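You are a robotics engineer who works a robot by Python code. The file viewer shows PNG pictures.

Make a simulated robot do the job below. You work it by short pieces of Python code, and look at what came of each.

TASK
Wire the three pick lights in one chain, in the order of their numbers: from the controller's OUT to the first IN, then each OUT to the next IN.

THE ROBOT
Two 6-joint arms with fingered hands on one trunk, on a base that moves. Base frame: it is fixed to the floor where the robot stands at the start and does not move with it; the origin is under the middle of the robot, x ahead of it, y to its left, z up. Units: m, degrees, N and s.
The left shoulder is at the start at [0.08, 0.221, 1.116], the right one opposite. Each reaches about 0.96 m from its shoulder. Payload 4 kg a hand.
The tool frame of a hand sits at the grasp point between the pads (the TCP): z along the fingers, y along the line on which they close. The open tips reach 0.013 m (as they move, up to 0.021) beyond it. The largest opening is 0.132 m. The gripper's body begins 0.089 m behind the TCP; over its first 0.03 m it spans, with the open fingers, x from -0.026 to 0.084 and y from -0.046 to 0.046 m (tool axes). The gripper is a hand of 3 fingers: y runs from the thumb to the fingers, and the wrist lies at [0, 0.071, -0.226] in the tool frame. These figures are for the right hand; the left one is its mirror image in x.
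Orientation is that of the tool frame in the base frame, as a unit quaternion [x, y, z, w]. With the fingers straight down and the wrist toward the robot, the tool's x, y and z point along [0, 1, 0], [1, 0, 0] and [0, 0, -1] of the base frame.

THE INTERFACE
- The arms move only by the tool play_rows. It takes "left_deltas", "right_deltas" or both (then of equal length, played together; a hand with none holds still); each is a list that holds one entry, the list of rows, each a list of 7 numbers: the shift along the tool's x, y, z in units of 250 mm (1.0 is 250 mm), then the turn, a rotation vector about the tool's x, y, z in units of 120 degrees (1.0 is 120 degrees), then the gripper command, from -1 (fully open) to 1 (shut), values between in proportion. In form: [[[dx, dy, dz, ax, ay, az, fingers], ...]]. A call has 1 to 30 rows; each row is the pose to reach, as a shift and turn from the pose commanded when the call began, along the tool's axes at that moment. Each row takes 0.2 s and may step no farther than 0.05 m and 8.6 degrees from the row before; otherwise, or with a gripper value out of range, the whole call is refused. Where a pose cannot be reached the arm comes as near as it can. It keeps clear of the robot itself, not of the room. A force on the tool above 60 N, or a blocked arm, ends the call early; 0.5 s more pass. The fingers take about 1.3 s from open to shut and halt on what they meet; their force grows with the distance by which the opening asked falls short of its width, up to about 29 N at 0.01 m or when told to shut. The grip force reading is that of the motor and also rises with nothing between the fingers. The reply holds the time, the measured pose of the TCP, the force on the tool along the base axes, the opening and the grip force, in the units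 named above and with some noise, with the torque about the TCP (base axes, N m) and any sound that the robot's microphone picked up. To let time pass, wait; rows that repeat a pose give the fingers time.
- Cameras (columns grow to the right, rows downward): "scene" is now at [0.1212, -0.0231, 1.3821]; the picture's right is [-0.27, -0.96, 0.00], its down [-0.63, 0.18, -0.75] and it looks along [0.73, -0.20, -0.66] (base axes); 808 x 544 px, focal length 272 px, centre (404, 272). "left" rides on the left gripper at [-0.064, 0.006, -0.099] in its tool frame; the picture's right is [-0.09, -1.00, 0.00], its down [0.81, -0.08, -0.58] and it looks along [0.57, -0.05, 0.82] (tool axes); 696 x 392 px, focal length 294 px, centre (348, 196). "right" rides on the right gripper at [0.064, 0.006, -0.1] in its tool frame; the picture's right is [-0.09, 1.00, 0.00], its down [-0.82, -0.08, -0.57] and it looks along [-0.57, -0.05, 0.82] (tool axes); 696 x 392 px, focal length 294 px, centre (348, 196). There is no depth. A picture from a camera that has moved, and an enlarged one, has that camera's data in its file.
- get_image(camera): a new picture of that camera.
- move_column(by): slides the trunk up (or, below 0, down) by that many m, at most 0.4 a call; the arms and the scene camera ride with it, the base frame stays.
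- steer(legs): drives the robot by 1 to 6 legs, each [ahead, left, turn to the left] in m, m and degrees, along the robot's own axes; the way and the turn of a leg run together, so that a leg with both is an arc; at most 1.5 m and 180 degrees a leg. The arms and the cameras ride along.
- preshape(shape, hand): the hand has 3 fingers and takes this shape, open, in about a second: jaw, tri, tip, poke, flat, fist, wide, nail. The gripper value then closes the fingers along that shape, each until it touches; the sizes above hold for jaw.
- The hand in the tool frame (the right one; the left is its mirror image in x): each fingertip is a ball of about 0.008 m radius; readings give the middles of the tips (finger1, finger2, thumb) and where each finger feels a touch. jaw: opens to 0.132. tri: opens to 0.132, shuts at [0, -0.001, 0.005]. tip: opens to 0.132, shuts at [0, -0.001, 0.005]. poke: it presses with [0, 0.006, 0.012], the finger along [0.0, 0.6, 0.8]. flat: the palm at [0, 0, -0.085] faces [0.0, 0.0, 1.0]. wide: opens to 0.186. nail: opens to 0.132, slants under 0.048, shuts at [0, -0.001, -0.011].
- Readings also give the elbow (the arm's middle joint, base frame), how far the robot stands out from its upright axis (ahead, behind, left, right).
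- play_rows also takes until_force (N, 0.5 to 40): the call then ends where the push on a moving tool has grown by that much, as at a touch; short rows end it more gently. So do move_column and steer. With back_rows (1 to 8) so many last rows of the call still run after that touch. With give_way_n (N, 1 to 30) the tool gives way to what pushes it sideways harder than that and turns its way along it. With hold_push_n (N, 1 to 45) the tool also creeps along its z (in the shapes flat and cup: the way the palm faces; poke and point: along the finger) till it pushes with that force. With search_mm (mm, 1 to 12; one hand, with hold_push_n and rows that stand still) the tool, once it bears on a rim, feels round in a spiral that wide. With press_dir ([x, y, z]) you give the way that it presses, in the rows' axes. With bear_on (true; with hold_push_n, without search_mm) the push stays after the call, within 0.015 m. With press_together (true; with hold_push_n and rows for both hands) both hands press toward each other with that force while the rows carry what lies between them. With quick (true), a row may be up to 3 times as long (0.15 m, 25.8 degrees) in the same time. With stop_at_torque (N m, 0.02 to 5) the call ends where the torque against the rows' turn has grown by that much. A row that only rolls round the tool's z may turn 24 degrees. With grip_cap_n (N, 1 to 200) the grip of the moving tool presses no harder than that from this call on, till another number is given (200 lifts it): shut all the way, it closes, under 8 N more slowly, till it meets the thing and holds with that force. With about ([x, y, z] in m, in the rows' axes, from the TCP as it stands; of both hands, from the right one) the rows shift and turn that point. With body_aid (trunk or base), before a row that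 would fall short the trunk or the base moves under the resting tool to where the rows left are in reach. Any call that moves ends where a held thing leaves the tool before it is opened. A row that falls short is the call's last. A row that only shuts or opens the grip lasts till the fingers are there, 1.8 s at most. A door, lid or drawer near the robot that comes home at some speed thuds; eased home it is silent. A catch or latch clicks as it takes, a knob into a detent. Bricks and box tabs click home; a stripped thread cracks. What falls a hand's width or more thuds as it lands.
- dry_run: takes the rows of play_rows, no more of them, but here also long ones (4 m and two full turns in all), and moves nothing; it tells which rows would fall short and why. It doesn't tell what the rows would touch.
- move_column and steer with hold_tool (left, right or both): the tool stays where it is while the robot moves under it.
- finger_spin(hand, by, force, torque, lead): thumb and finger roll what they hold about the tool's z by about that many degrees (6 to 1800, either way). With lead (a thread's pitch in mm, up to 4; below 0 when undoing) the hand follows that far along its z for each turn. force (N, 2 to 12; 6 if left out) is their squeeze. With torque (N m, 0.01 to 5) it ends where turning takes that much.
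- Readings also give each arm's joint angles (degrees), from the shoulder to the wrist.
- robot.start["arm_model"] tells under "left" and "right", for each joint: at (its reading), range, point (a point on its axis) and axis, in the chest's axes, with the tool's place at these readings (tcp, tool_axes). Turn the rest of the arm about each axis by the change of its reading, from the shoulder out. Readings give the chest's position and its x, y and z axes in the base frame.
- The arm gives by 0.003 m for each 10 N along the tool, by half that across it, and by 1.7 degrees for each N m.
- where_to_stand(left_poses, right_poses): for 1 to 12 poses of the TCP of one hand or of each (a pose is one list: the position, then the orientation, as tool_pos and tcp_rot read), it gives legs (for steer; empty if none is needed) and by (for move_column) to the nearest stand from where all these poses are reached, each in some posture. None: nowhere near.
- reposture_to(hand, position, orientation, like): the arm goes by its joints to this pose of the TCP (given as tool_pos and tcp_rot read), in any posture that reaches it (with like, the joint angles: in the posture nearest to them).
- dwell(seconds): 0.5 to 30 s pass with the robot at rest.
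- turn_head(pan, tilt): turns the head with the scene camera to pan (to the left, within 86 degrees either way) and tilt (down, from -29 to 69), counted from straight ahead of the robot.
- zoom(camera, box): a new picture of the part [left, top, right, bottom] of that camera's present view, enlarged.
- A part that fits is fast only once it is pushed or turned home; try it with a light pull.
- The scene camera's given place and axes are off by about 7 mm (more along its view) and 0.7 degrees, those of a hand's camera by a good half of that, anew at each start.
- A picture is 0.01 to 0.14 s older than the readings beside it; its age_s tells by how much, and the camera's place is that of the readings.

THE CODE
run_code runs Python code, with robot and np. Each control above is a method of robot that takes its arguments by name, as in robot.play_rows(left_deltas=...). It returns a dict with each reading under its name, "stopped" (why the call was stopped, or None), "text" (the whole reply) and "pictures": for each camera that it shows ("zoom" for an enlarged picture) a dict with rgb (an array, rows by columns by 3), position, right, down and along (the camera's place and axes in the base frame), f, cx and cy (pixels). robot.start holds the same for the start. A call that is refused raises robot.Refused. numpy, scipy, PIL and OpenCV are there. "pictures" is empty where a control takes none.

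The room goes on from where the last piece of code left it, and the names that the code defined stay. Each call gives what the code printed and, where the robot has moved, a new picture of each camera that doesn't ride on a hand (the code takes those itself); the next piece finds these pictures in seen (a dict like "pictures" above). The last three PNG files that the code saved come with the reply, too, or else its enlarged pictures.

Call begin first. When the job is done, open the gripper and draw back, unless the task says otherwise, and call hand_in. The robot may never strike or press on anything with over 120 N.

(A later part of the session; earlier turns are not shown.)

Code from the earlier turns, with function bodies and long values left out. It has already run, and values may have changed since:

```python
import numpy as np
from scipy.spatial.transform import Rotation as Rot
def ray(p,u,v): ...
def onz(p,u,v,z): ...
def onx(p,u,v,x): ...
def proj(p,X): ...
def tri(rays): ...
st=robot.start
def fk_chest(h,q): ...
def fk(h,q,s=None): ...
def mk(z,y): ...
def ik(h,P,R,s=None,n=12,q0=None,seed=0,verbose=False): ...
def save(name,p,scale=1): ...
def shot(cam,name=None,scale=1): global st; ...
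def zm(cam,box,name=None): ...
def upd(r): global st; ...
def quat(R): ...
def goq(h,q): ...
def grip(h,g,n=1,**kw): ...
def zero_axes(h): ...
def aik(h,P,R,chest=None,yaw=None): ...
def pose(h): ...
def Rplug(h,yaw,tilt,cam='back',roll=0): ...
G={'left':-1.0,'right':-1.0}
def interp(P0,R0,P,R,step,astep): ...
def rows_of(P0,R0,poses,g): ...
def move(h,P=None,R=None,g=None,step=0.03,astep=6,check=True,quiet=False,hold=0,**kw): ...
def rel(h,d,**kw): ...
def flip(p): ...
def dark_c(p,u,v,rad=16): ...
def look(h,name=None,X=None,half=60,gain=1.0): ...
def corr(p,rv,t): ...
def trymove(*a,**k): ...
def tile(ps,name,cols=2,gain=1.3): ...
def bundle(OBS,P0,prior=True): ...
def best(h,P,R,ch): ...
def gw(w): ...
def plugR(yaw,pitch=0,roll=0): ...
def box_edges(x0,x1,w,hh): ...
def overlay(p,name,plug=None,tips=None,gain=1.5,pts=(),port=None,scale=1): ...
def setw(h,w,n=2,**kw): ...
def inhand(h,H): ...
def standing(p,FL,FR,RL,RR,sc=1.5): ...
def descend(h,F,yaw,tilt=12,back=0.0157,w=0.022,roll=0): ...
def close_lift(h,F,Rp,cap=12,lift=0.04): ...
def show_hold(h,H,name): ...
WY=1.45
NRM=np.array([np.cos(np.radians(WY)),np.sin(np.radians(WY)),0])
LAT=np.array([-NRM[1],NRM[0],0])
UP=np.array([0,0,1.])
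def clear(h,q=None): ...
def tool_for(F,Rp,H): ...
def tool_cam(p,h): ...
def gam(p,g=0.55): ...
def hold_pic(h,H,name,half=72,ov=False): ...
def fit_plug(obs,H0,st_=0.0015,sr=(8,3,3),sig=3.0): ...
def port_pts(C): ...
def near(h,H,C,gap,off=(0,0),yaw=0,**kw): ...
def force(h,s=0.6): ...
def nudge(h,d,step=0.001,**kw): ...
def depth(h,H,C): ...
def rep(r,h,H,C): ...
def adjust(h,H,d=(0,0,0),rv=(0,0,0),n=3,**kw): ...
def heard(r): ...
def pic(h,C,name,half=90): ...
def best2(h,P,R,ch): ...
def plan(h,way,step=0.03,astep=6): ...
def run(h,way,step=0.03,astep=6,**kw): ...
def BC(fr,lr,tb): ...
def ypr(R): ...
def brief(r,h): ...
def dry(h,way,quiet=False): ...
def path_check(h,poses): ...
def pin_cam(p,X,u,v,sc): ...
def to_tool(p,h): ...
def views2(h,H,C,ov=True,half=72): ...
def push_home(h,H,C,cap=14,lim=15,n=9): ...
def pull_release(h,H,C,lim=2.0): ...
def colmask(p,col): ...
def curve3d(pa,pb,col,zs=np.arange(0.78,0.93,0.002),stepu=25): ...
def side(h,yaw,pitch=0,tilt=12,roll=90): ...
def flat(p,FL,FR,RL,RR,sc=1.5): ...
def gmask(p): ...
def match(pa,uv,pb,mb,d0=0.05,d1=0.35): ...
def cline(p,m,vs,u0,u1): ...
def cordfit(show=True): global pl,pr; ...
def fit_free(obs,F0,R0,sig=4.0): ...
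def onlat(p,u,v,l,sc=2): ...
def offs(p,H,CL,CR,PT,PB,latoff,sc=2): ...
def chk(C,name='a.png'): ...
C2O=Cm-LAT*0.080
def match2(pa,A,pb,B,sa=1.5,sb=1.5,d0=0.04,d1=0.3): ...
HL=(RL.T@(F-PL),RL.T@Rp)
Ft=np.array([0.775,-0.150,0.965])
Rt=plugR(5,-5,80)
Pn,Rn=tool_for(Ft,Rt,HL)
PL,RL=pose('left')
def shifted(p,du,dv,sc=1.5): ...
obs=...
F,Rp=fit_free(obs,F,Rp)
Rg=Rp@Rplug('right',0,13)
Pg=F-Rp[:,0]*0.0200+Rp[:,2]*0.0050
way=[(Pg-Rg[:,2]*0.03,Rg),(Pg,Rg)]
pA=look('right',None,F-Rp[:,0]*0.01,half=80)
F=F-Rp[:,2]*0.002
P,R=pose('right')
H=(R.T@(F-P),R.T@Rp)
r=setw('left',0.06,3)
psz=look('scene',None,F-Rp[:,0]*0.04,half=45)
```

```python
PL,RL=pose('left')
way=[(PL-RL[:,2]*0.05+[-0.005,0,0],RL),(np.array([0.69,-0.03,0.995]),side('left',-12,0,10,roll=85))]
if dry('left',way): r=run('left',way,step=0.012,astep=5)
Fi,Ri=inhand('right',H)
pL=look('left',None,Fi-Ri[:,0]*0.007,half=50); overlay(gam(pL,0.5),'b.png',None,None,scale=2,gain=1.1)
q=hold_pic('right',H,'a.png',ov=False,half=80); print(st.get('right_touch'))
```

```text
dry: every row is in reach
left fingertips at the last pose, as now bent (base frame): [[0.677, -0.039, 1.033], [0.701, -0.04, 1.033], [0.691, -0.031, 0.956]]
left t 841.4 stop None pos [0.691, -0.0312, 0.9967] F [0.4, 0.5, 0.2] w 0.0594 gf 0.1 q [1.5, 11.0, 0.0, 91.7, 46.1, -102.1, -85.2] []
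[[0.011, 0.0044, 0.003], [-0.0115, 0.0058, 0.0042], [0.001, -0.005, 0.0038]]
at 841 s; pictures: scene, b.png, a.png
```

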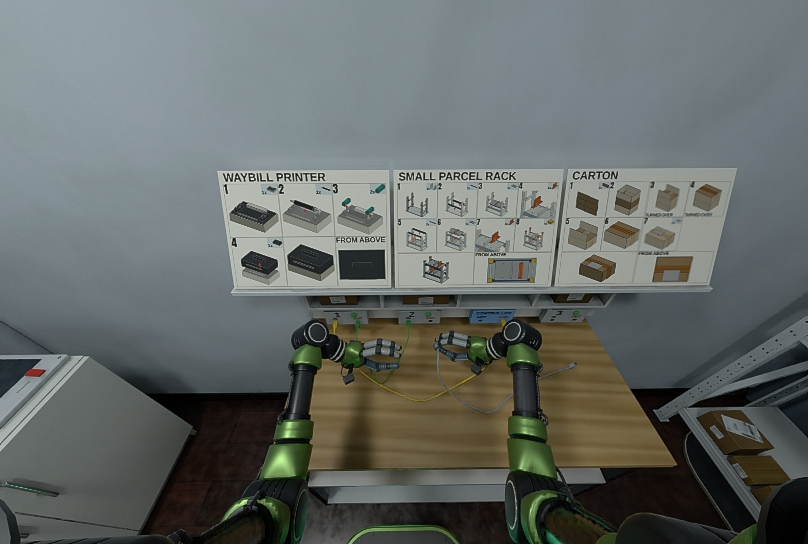

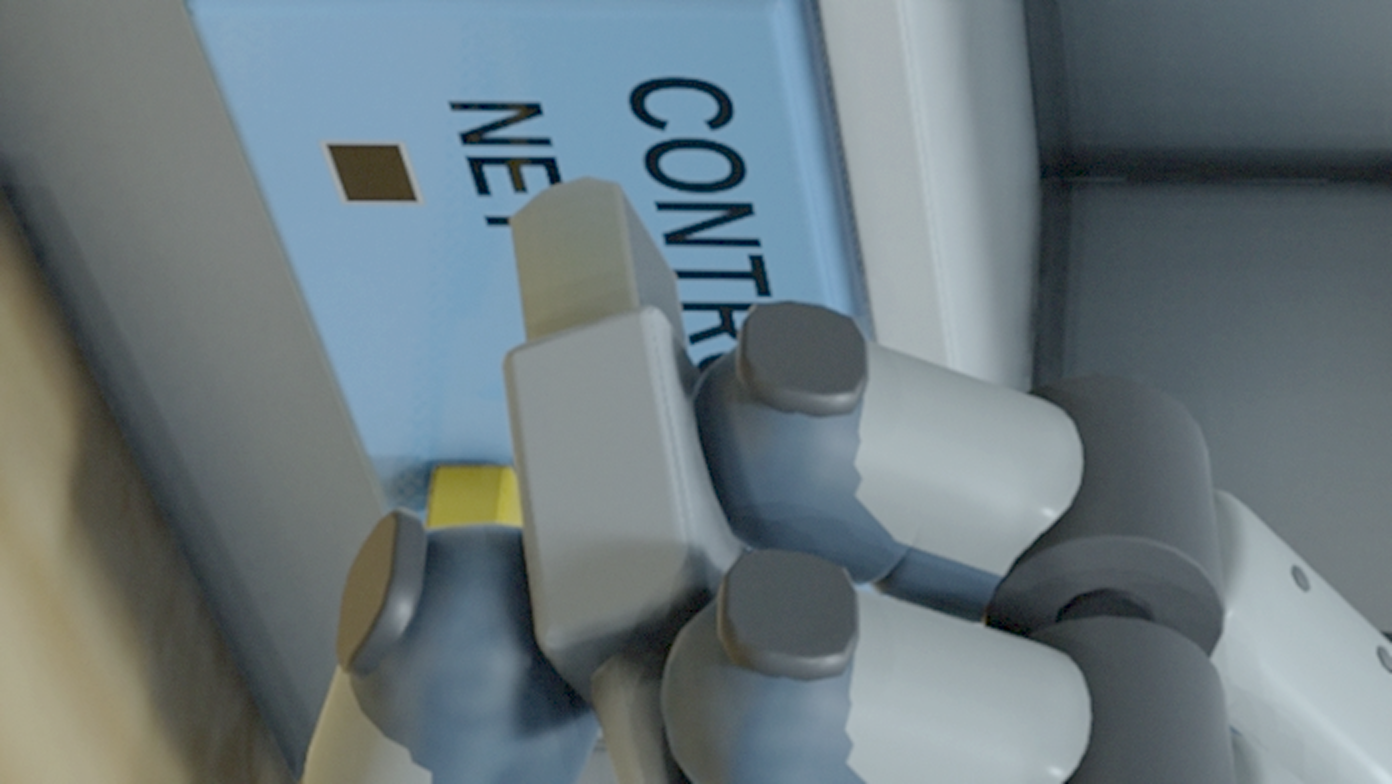

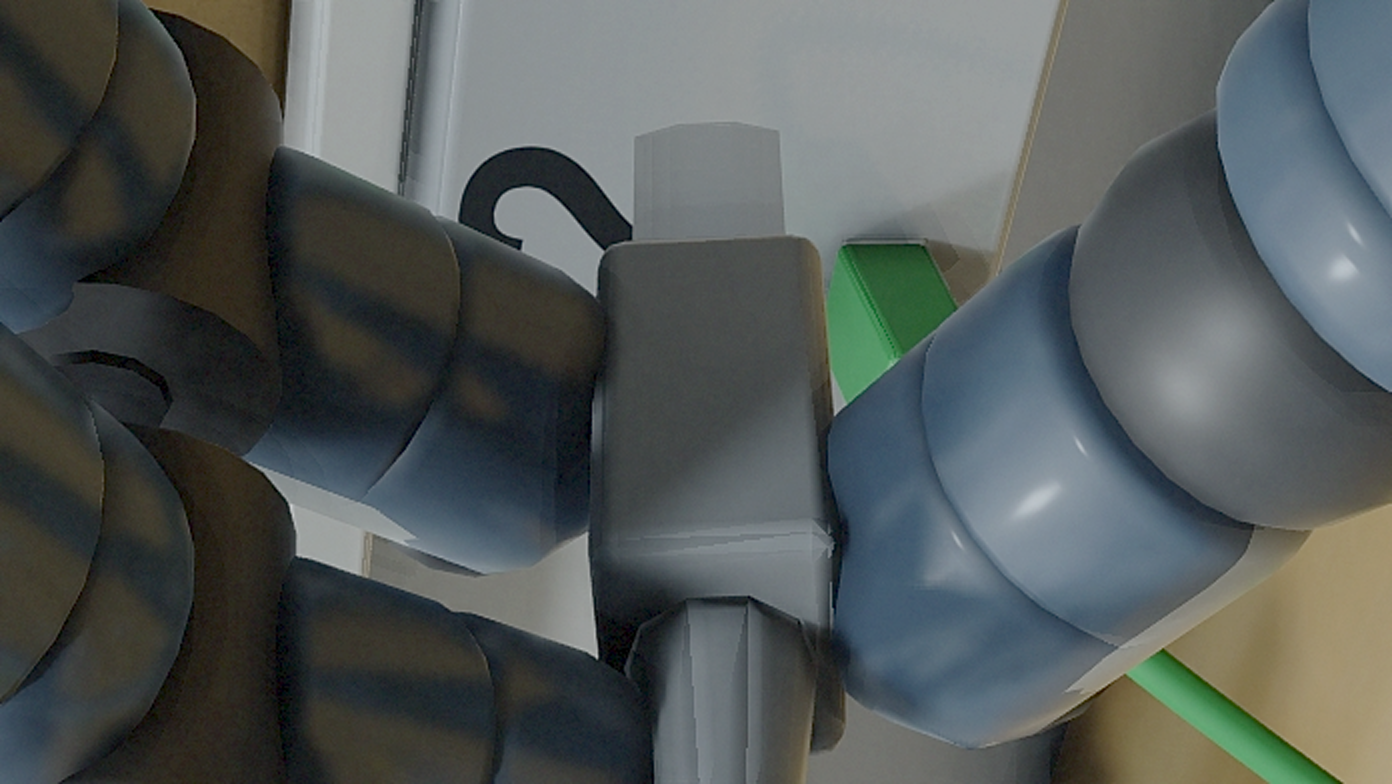

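```python
obs=[(q,2,1,[('CL',636,137),('CR',779,131),('bFLT',604,250),('bFRT',812,243),('bRLT',597,555),('bRRT',828,543),('bRRB',840,742)]),
     (to_tool(pL,'right'),2,40,[('bFLB',652,313),('bFRB',509,356),('bRRB',542,645),('bRLB',690,600),('CLB',621,190),('CRB',512,220),('CL',678,277)])]
H0=H; H=fit_free(obs,H[0],H[1]); print(H0[0],H[0],np.degrees(Rot.from_matrix(H0[1].T@H[1]).as_rotvec()))
overlay(gam(q),'a.png',H,None,scale=2,gain=1.2)
C=C2O.copy()
Pt,Rt=tool_for(C,plugR(WY,0,90),H); print(Pt,np.round(Rt,2))
for cz in (1.30,1.32,1.34): print(cz,[best2('right',Pt,Rt,(0.175,by,cz)) for by in (-0.16,-0.135,-0.1)])
setw('left',0.02)
way=[(np.array([0.66,0.15,1.06]),side('left',-5,5,25,roll=70)),(np.array([0.66,0.30,1.10]),Rplug('left',0,40,roll=-50))]
if dry('left',way): r=run('left',way)
r=upd(robot.steer(legs=[[-0.002,-0.08,0]],hold_tool='right')); print(r['stopped'],r['chest position'],pose('right')[0],r.get('right_touch'))
```

```text
F [-0.0185  0.      0.0089] ypr [-175.9   14.9  177.1] offs [  0.  -0.  26. -48.] res [-2.  3.  2. -0.  8. -0. -7. -5.  6. -3. -3. -3. -4.  9. -4. -3. -1. -1.
 -0.  0. -0. -1.  1. -3. -2.  4.  6.  4.]
[-0.0192  0.0026  0.0113] [-0.0185  0.      0.0089] [-1.9136  1.8837 -4.2804]
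[ 0.8827 -0.1518  0.8928] [[-0.97 -0.07  0.23]
 [ 0.24 -0.03  0.97]
 [-0.06  1.    0.05]]
1.3 [39, 37, 34]
1.32 [41, 39, 37]
1.34 [44, 42, 39]
dry: every row is in reach
left fingertips at the last pose, as now bent (base frame): [[0.652, 0.28, 1.105], [0.671, 0.292, 1.115], [0.661, 0.31, 1.082]]
left t 846.7 stop None pos [0.6584, 0.3022, 1.0987] F [0.0, 0.0, -0.3] w 0.0215 gf 0.1 q [38.7, 7.0, 0.0, 129.3, 22.1, -112.6, -88.1] []
None [0.1759, -0.1364, 1.4101] [ 0.753  -0.1587  0.9669] [[0.0114, 0.0041, 0.0027], [-0.0108, 0.0072, 0.0058], [0.0001, -0.0049, 0.0041]]
at 849 s; pictures: scene, a.png
```

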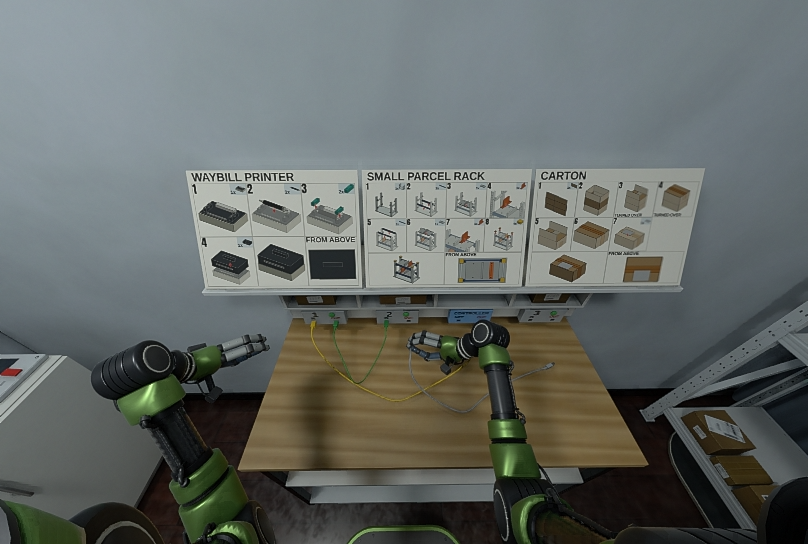

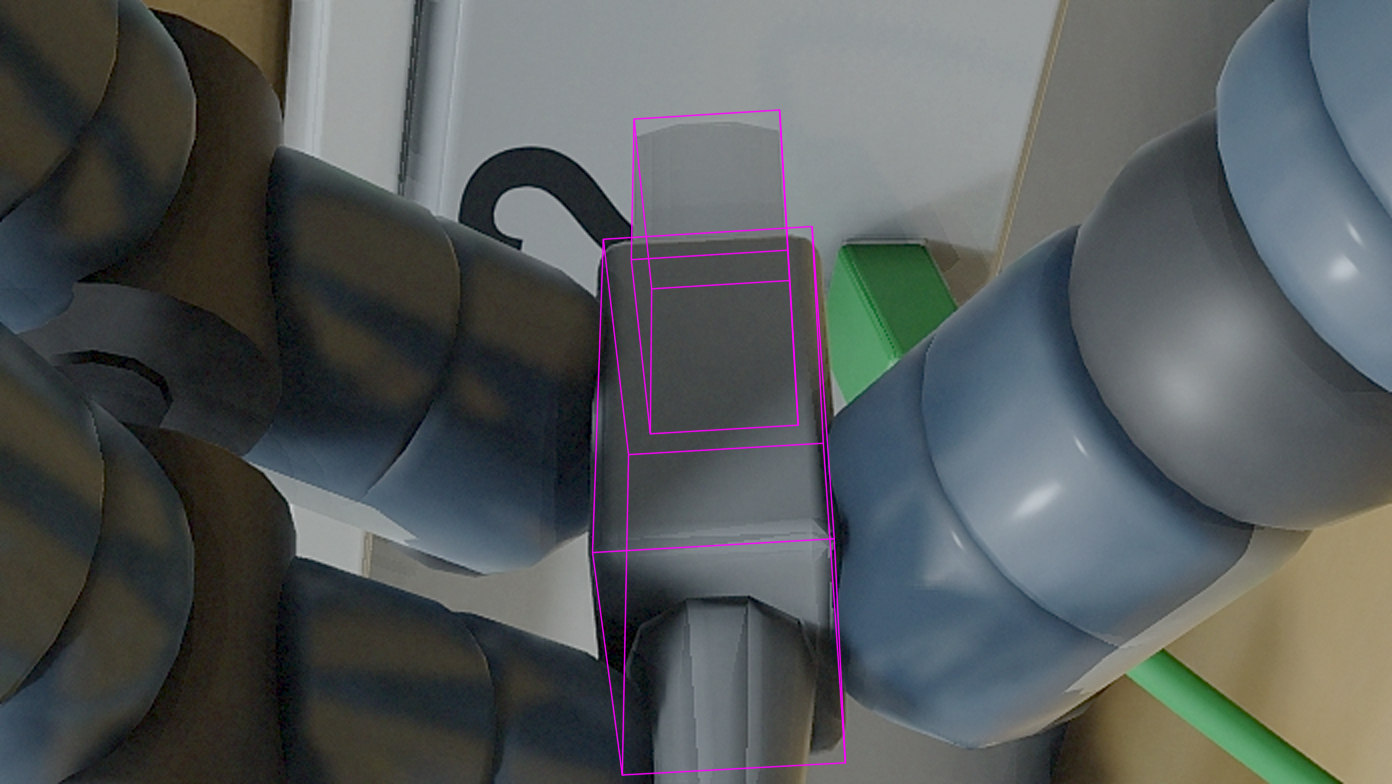

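```python
Pt,Rt=tool_for(C-NRM*0.06,plugR(WY,0,90),H)
way=[(Pt+[0,0,0.075],Rt)]
if dry('right',way): r=run('right',way,step=0.01,astep=3)
r=upd(robot.move_column(by=-0.075)); print(r['stopped'],r['chest position'],pose('right')[0],r['right_joint angles'],r.get('right_touch'))
r=near('right',H,C,0.010); print(clear('right'),r.get('right_touch'))
p2,ps=chk(C)
p=look('scene','s.png',np.array([0.80,-0.35,0.85]),half=130)
```

```text
dry: every row is in reach
right fingertips at the last pose, as now bent (base frame): [[0.811, -0.147, 0.979], [0.834, -0.151, 0.981], [0.823, -0.15, 0.957]]
right t 851.1 stop None pos [0.8225, -0.1555, 0.9686] F [0.8, -0.4, -0.4] w 0.0052 gf 12.0 q [3.7, 19.8, 0.0, 69.6, 52.2, -78.2, -86.4] []
None [0.1753, -0.1377, 1.3348] [ 0.8214 -0.1539  0.8944] [3.6, 19.8, 0.0, 69.7, 52.1, -78.2, -86.2] [[0.0097, 0.0046, 0.0025], [-0.0108, 0.0063, 0.0052], [0.0, -0.0059, 0.0038]]
right t 855.0 stop None pos [0.8593, -0.153, 0.8912] F [0.1, -0.9, -0.2] w 0.0052 gf 11.9 q [3.4, 27.3, 0.0, 57.7, 53.0, -75.5, -89.8] []
{'wrist': [0.801, -0.376, 0.952], 'dx': np.float64(-0.108), 'gap': np.float64(0.065), 'ledge': np.float64(0.126), 'elbow': [0.464, -0.364, 1.019]} [[0.0101, 0.0052, 0.0035], [-0.0106, 0.0061, 0.0048], [0.0005, -0.005, 0.0046]]
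at 855 s; pictures: scene, a.png, b.png, s.png
```

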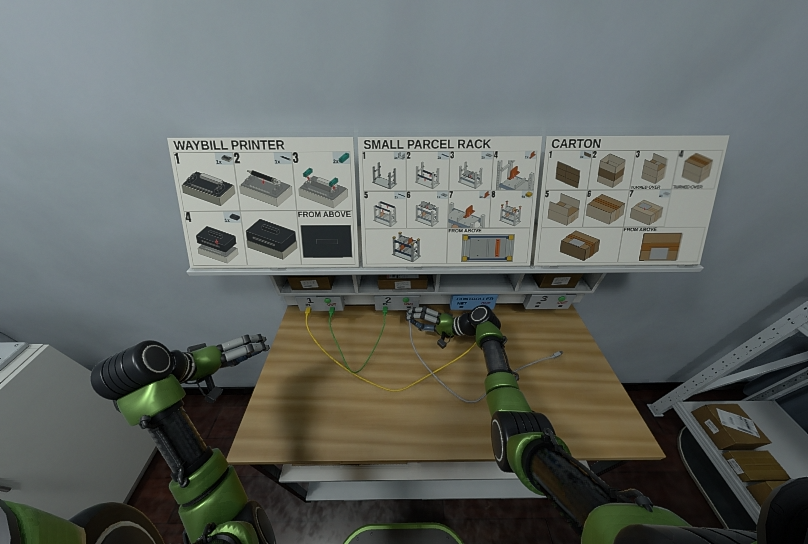

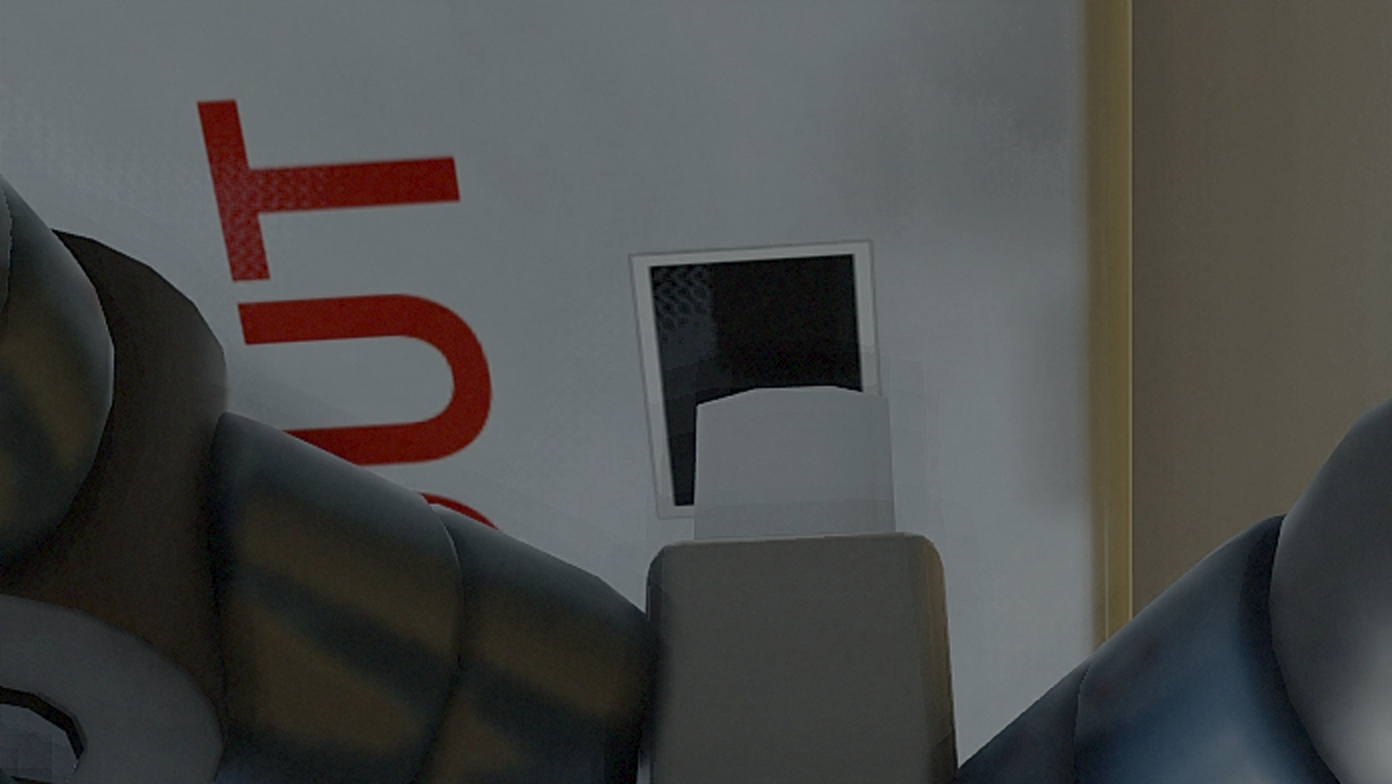

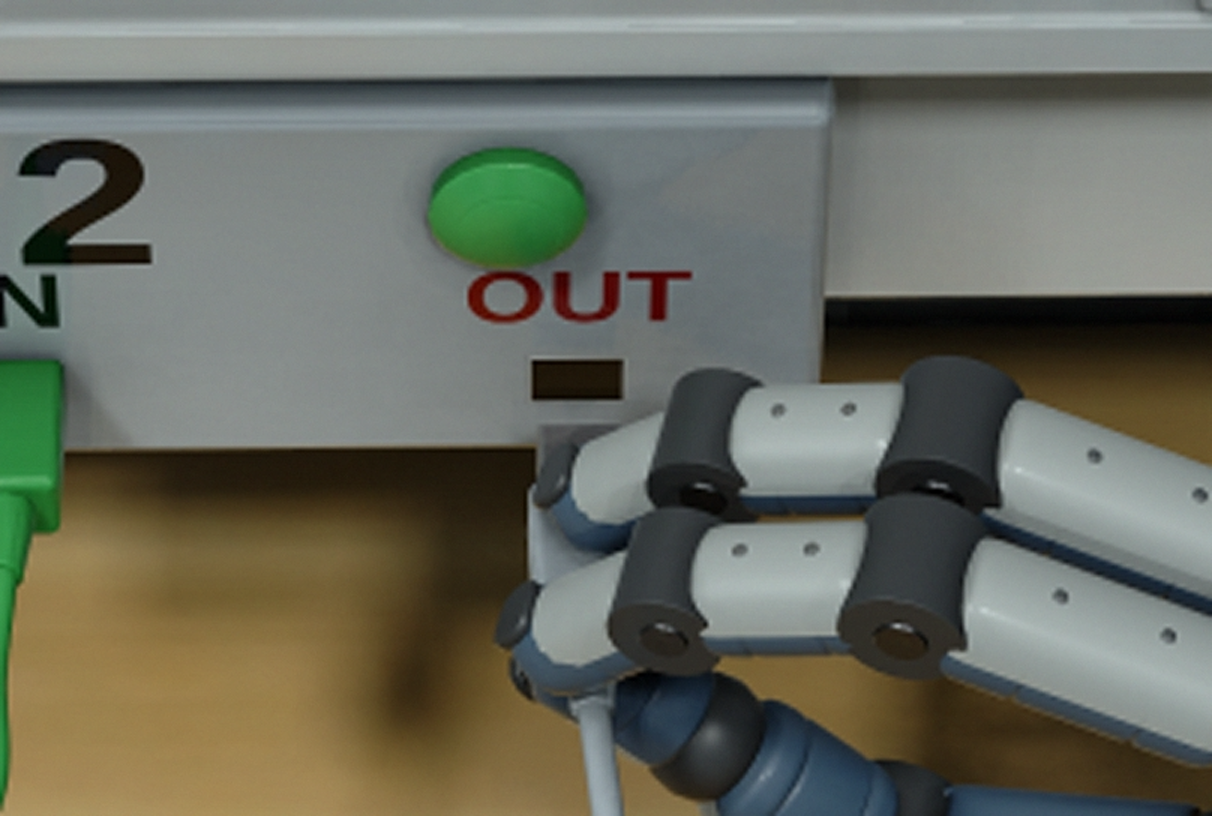

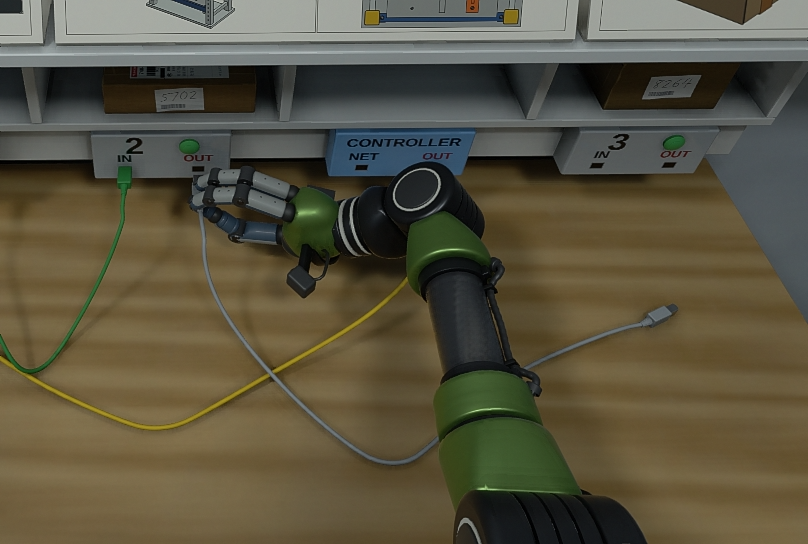

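```python
Cm,gap,dz=offs(p2,H,(697,406),(888,398),(649,267),(853,254),-0.00075); print(Cm)
r=nudge('right',UP*dz+LAT*0.0005+NRM*(gap-0.0025),step=0.002); force('right')
p2,ps=chk(C)
```

```text
nose h 7.81 port h 8.89 gap to tip 9.5 port above nose 1.71 model err [ 0.9  0.  -1.3]
[ 0.9024 -0.1474  0.8931]
at 857 s; pictures: scene, a.png, b.png
```

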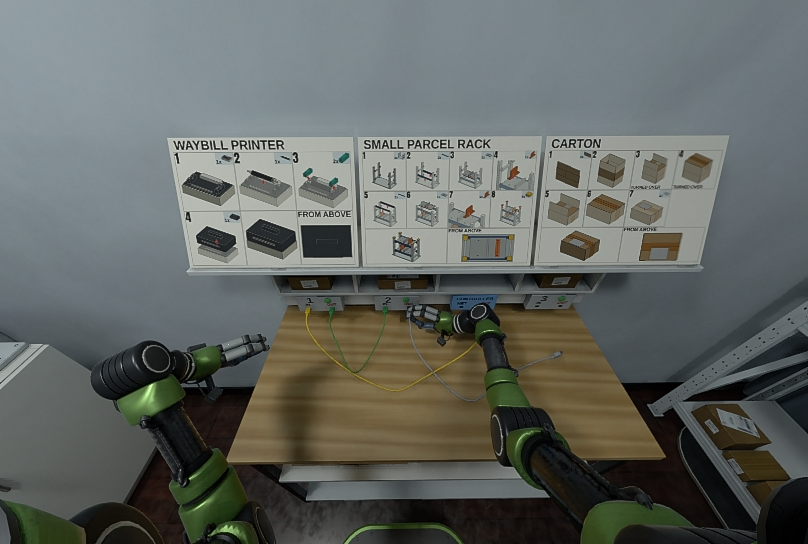

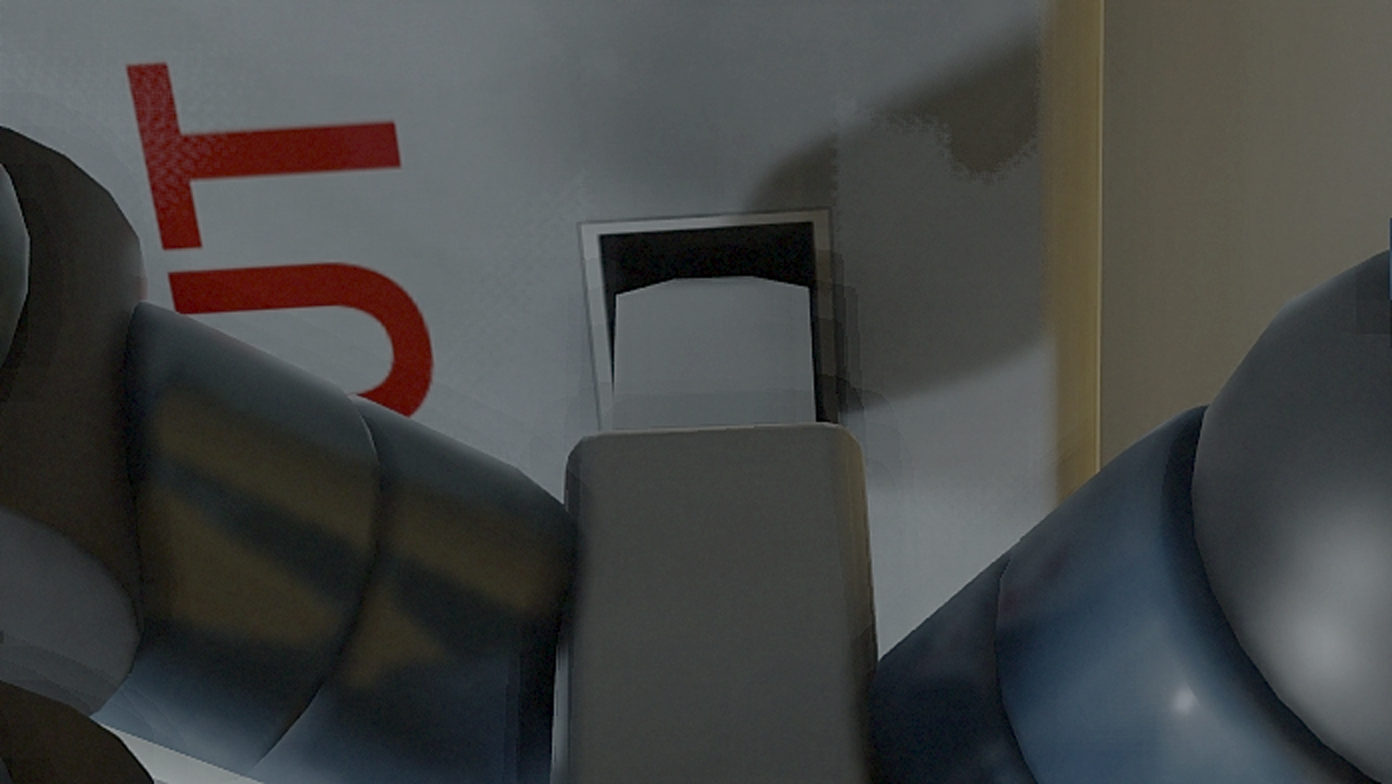

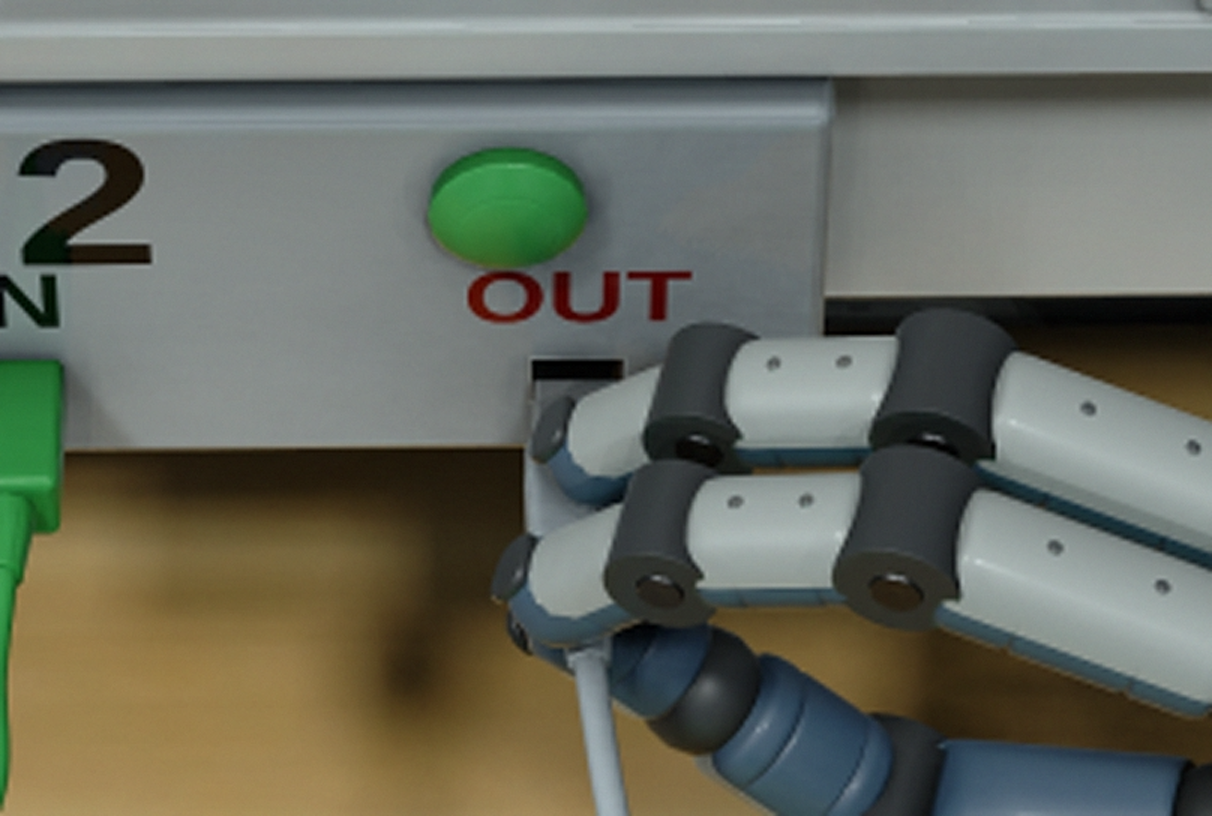

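```python
Cm,gap,dz=offs(p2,H,(616,296),(809,288),(599,236),(812,223),0.0); print(Cm)
r=nudge('right',UP*dz); force('right')
P0=pose('right')[0]
r=nudge('right',NRM*(gap+0.0085),step=0.001,until_force=6); rep(r,'right',H,Cm); print((pose('right')[0]-P0)@NRM,force('right'))
p2,ps=chk(C)
pr=look('right','r.png',gain=1.5)
```

```text
nose h 7.93 port h 8.93 gap to tip 1.99 port above nose 0.22 model err [0.7 0.  0.1]
[ 0.9031 -0.1486  0.895 ]
stop:  | tip in/left/up mm [ 5.7  0.  -0.8] F [-5.5, -1.4, 0.6] T [0.0, 0.04, 0.02] w 0.0053 [[0.0099, 0.005, 0.003], [-0.0102, 0.0059, 0.0044], [-0.0003, -0.0049, 0.0033]] []
0.0085023391128127 [-5.09 -1.17 -0.12]
at 860 s; pictures: scene, a.png, b.png, r.png
```

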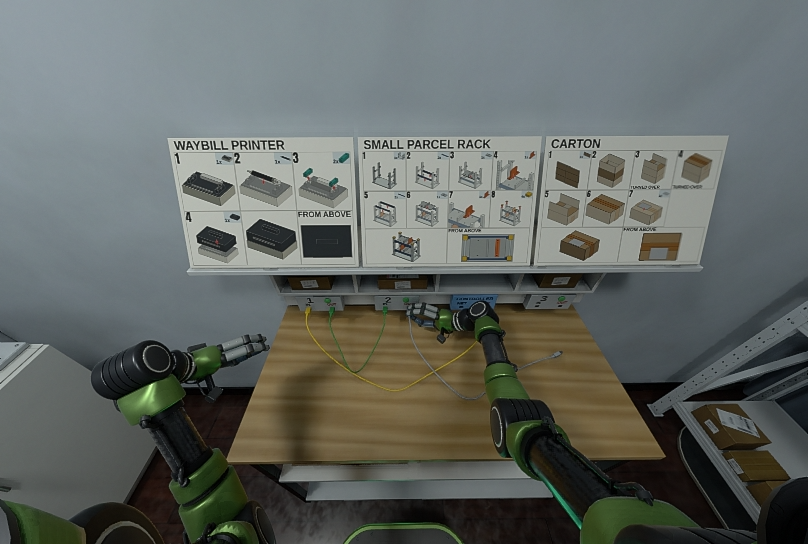

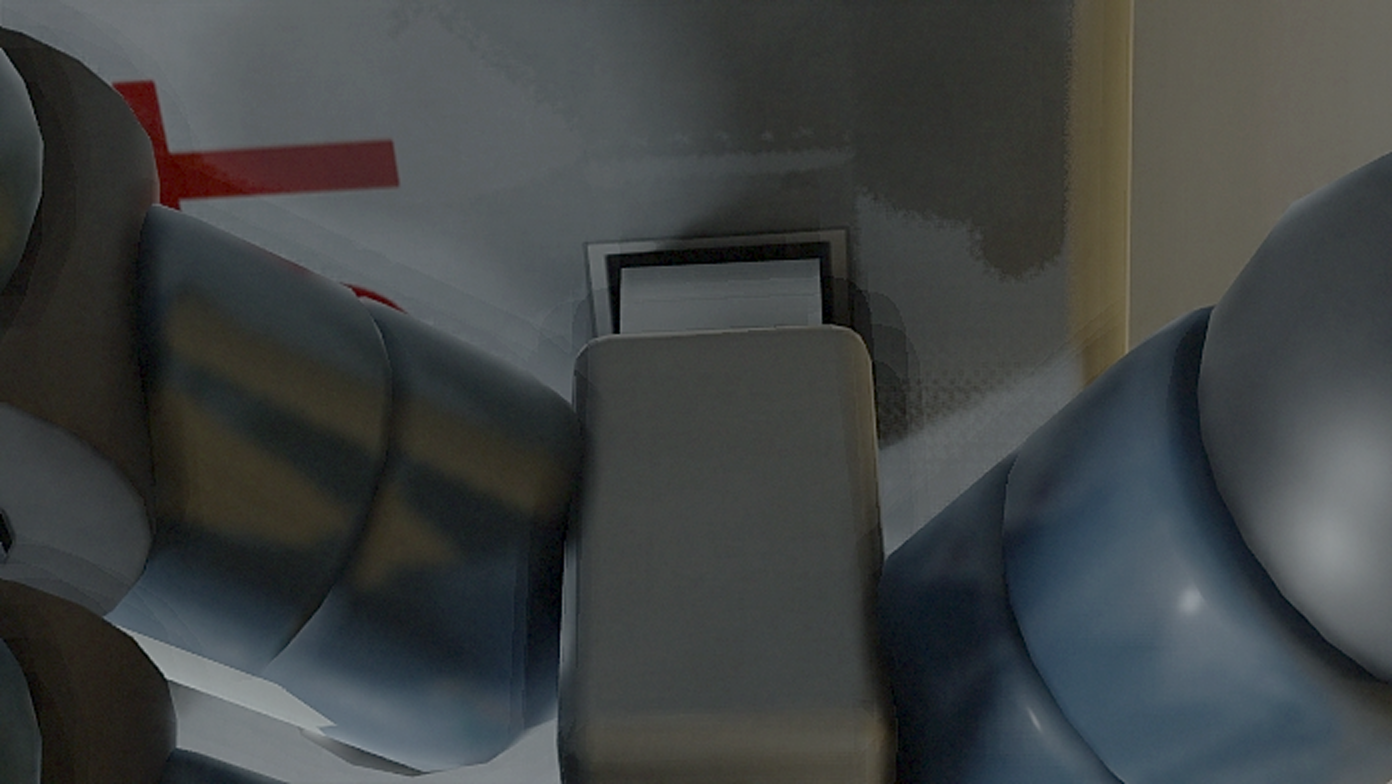

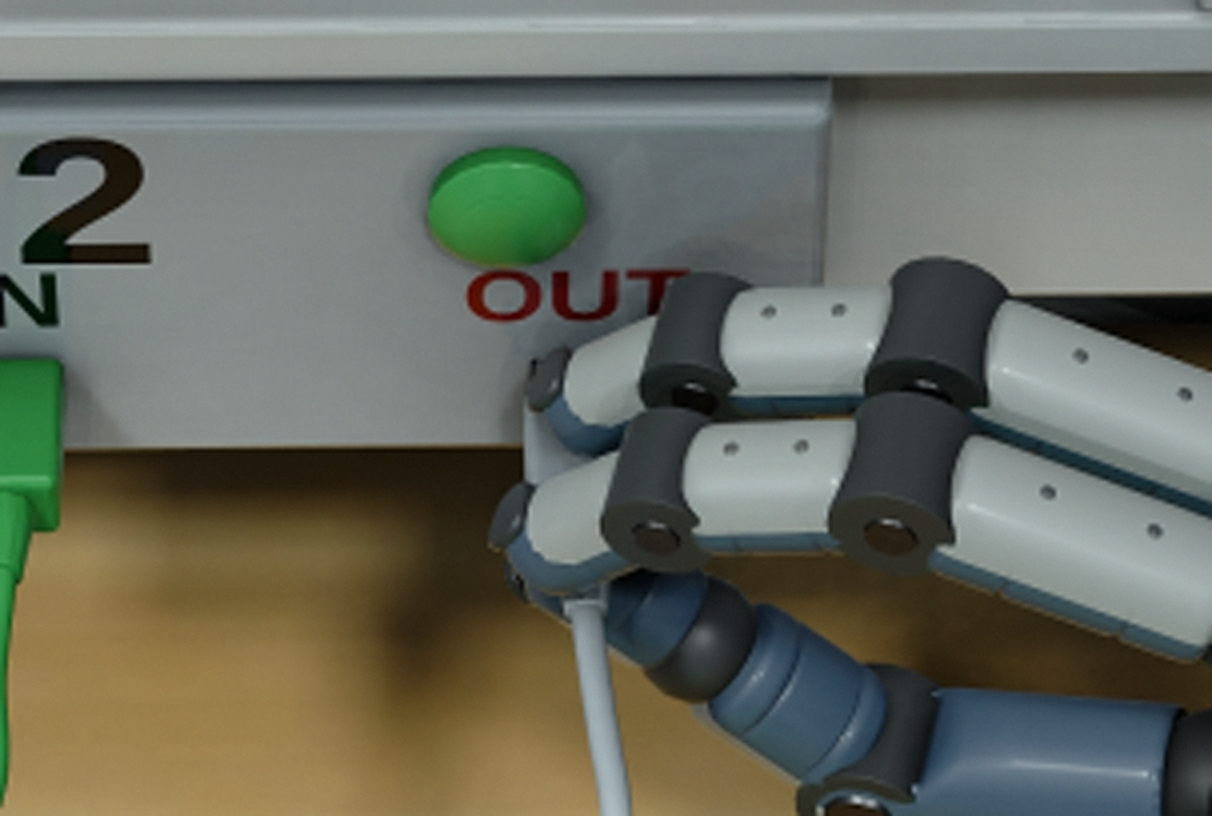

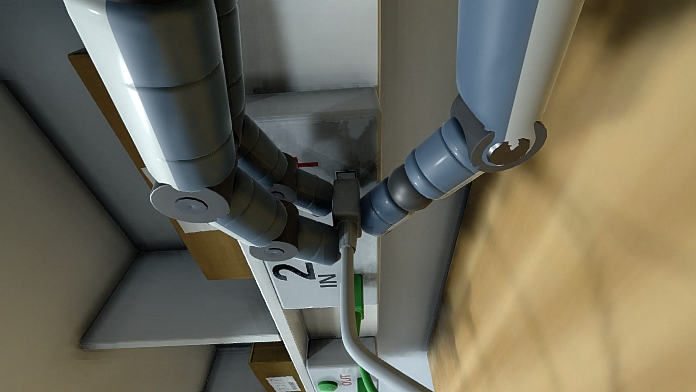

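```python
C=Cm.copy()
r=nudge('right',-LAT*0.0004)
sn=push_home('right',H,C,cap=14,lim=13.5); print(sn)
p2,ps=chk(C)
p=look('scene','s.png',np.array([0.86,-0.33,0.89]),half=70)
```

```text
stop:  | tip in/left/up mm [ 5.8 -0.3 -1.5] F [-4.4, -1.3, 0.8] T [0.01, -0.02, 0.04] w 0.0067 [[0.01, 0.0065, 0.0032], [-0.0106, 0.0069, 0.0052], [-0.0006, -0.0056, 0.0033]] []
[[0.0121, 0.0114, 0.0052], [-0.0121, 0.0126, 0.0049], [0.0005, -0.0116, 0.0026]] [-5.28 -0.49 -0.05]
0.5 [-6.94  0.08  0.07] [] [[0.0103, 0.0064, 0.0032], [-0.0111, 0.0055, 0.0049], [0.0004, -0.0055, 0.003]]
1.4 [-9.09 -0.42  0.18] [] [[0.0102, 0.006, 0.0029], [-0.0109, 0.0057, 0.0049], [-0.0008, -0.005, 0.0032]]
2.1 [-11.49  -0.32  -0.21] [] [[0.0103, 0.0058, 0.0039], [-0.0113, 0.0061, 0.0053], [0.0001, -0.0044, 0.0032]]
4.7 [-9.73 -0.04  0.07] [] [[0.0102, 0.0058, 0.0029], [-0.0113, 0.0058, 0.0052], [0.0003, -0.0042, 0.0031]]
6.2 [-10.36   0.29   0.22] ['heard: snap'] [[0.0093, 0.0065, 0.0027], [-0.0109, 0.0072, 0.0055], [-0.0007, -0.0044, 0.003]]
8.1 [-13.61   0.56   0.5 ] [] [[0.0102, 0.0068, 0.003], [-0.012, 0.0071, 0.0053], [-0.0004, -0.005, 0.0043]]
True
at 870 s; pictures: scene, a.png, b.png, s.png
```

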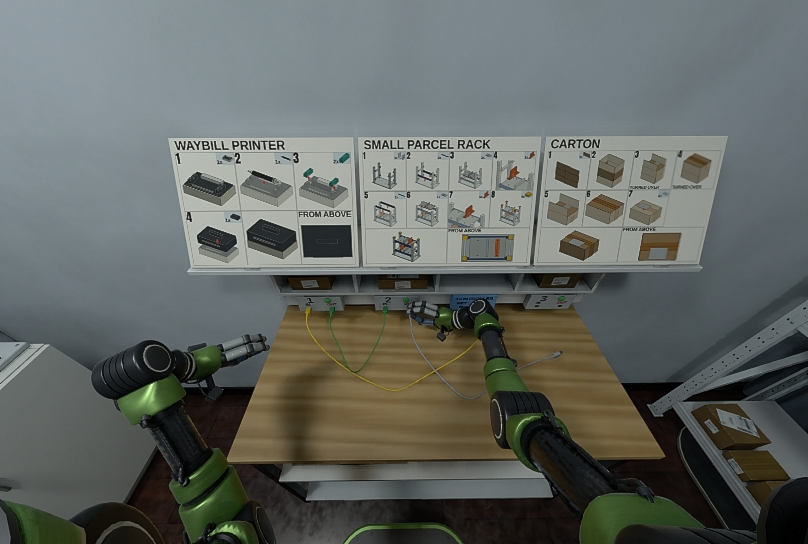

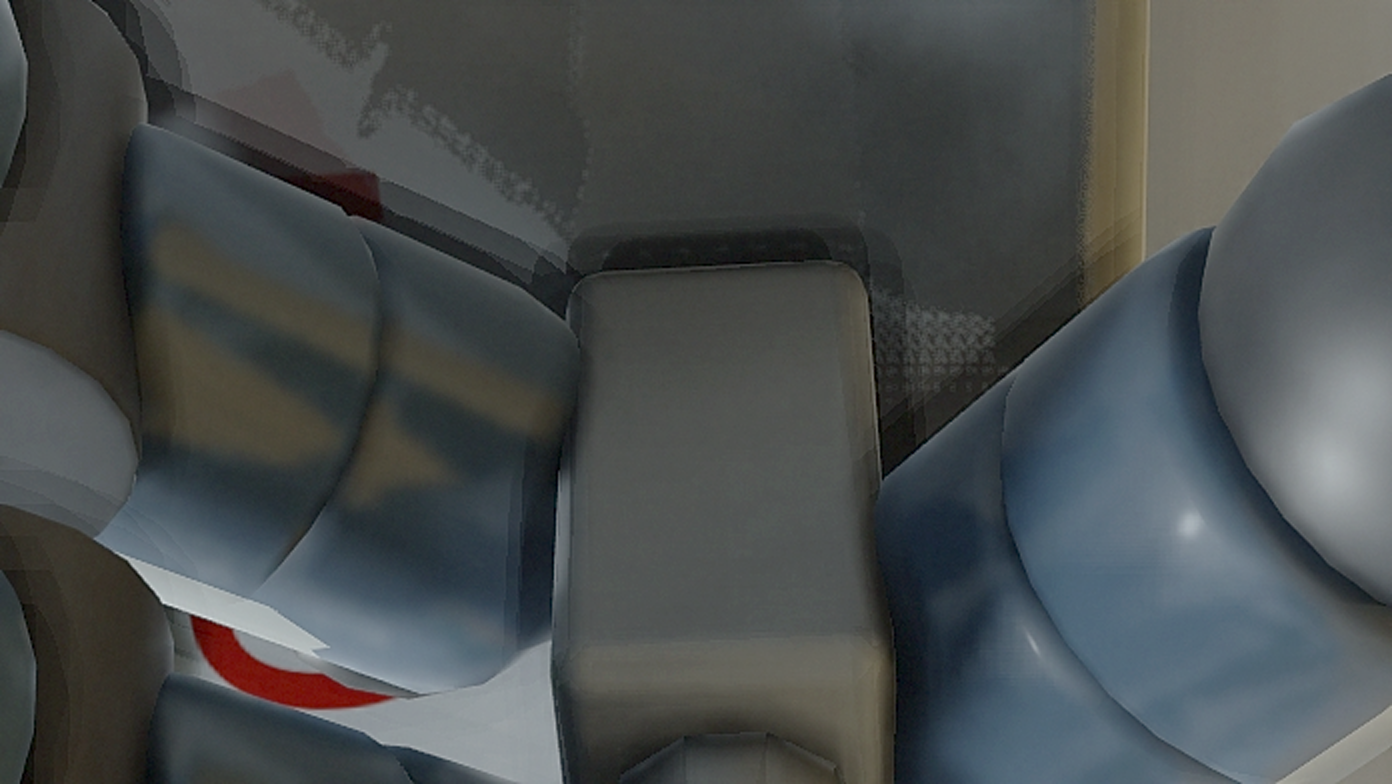

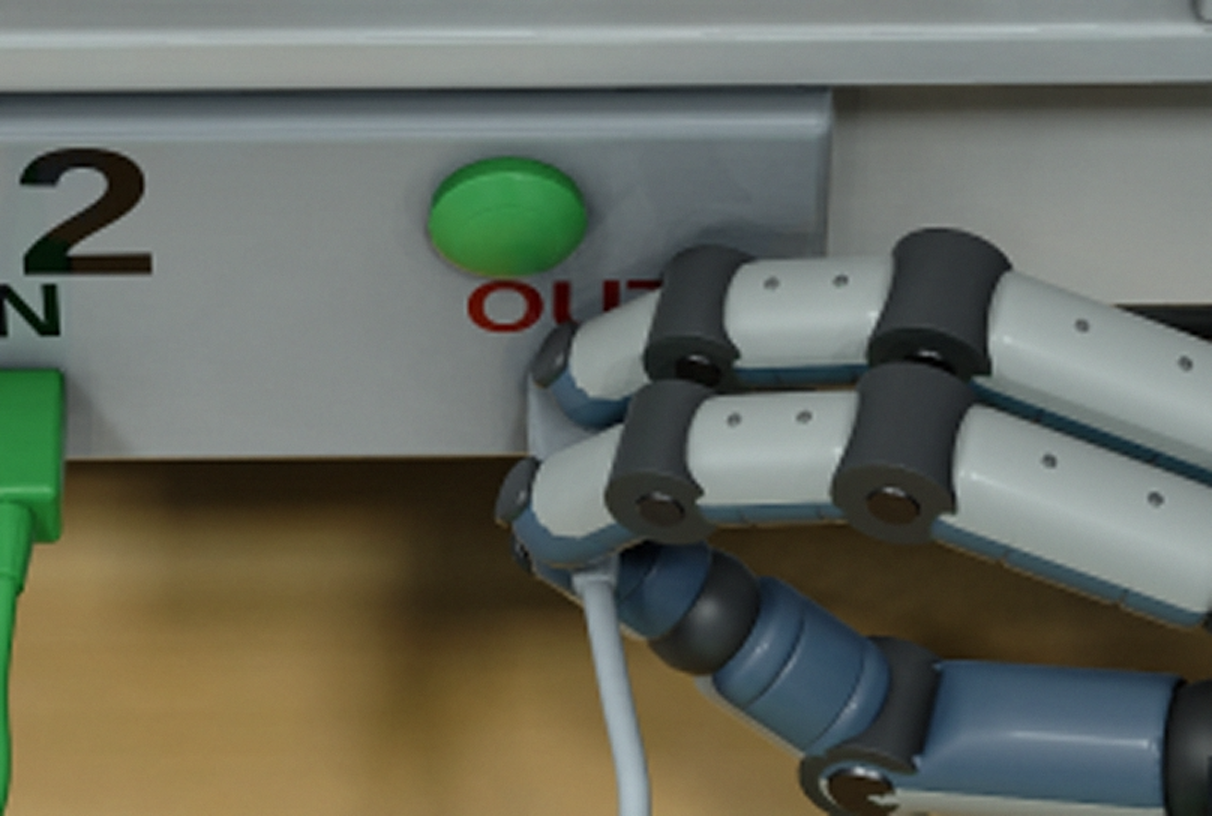

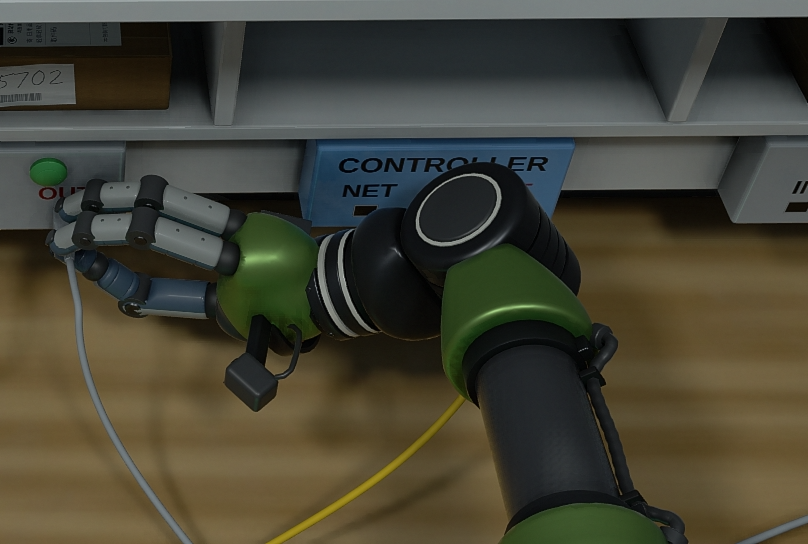

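```python
pull_release('right',H,C)
P,R=pose('right')
p2=look('right',None,C-NRM*0.010,half=60); overlay(gam(p2,0.6),'a.png',None,None,scale=1.5,gain=1.1)
way=[(P+[-0.02,-0.005,0.03],R),(np.array([0.77,-0.24,0.97]),Rplug('right',0,20,roll=85))]
if dry('right',way): r=run('right',way,step=0.012,astep=5)
p=look('scene','s.png',np.array([0.75,-0.42,0.82]),half=140)
pz=look('scene',None,np.array([0.76,-0.66,0.79]),half=25); overlay(gam(pz,0.7),'b.png',None,None,scale=1.5,gain=1.1)
```

```text
-10.6 []; -7.0 []; -2.5 []; -1.4 []; 2.2 []; stop:  | tip in/left/up mm [ 9.8  0.7 -0.6] F [0.0, 0.3, 0.1] T [0.01, -0.03, -0.03] w 0.0197 None []
right t 878.4 stop None pos [0.8654, -0.1915, 0.8913] F [0.2, 0.2, -0.3] w 0.0197 gf 0.2 q [7.4, 28.8, 0.0, 55.2, 53.3, -78.1, -93.0] []
dry: every row is in reach
right fingertips at the last pose, as now bent (base frame): [[0.76, -0.231, 0.986], [0.782, -0.239, 0.987], [0.771, -0.239, 0.951]]
right t 881.4 stop None pos [0.7699, -0.2395, 0.9715] F [-0.1, 0.1, -0.8] w 0.0197 gf 0.0 q [13.1, 10.9, 0.0, 99.8, 45.0, -97.5, -70.7] []
at 881 s; pictures: scene, a.png, s.png, b.png
```

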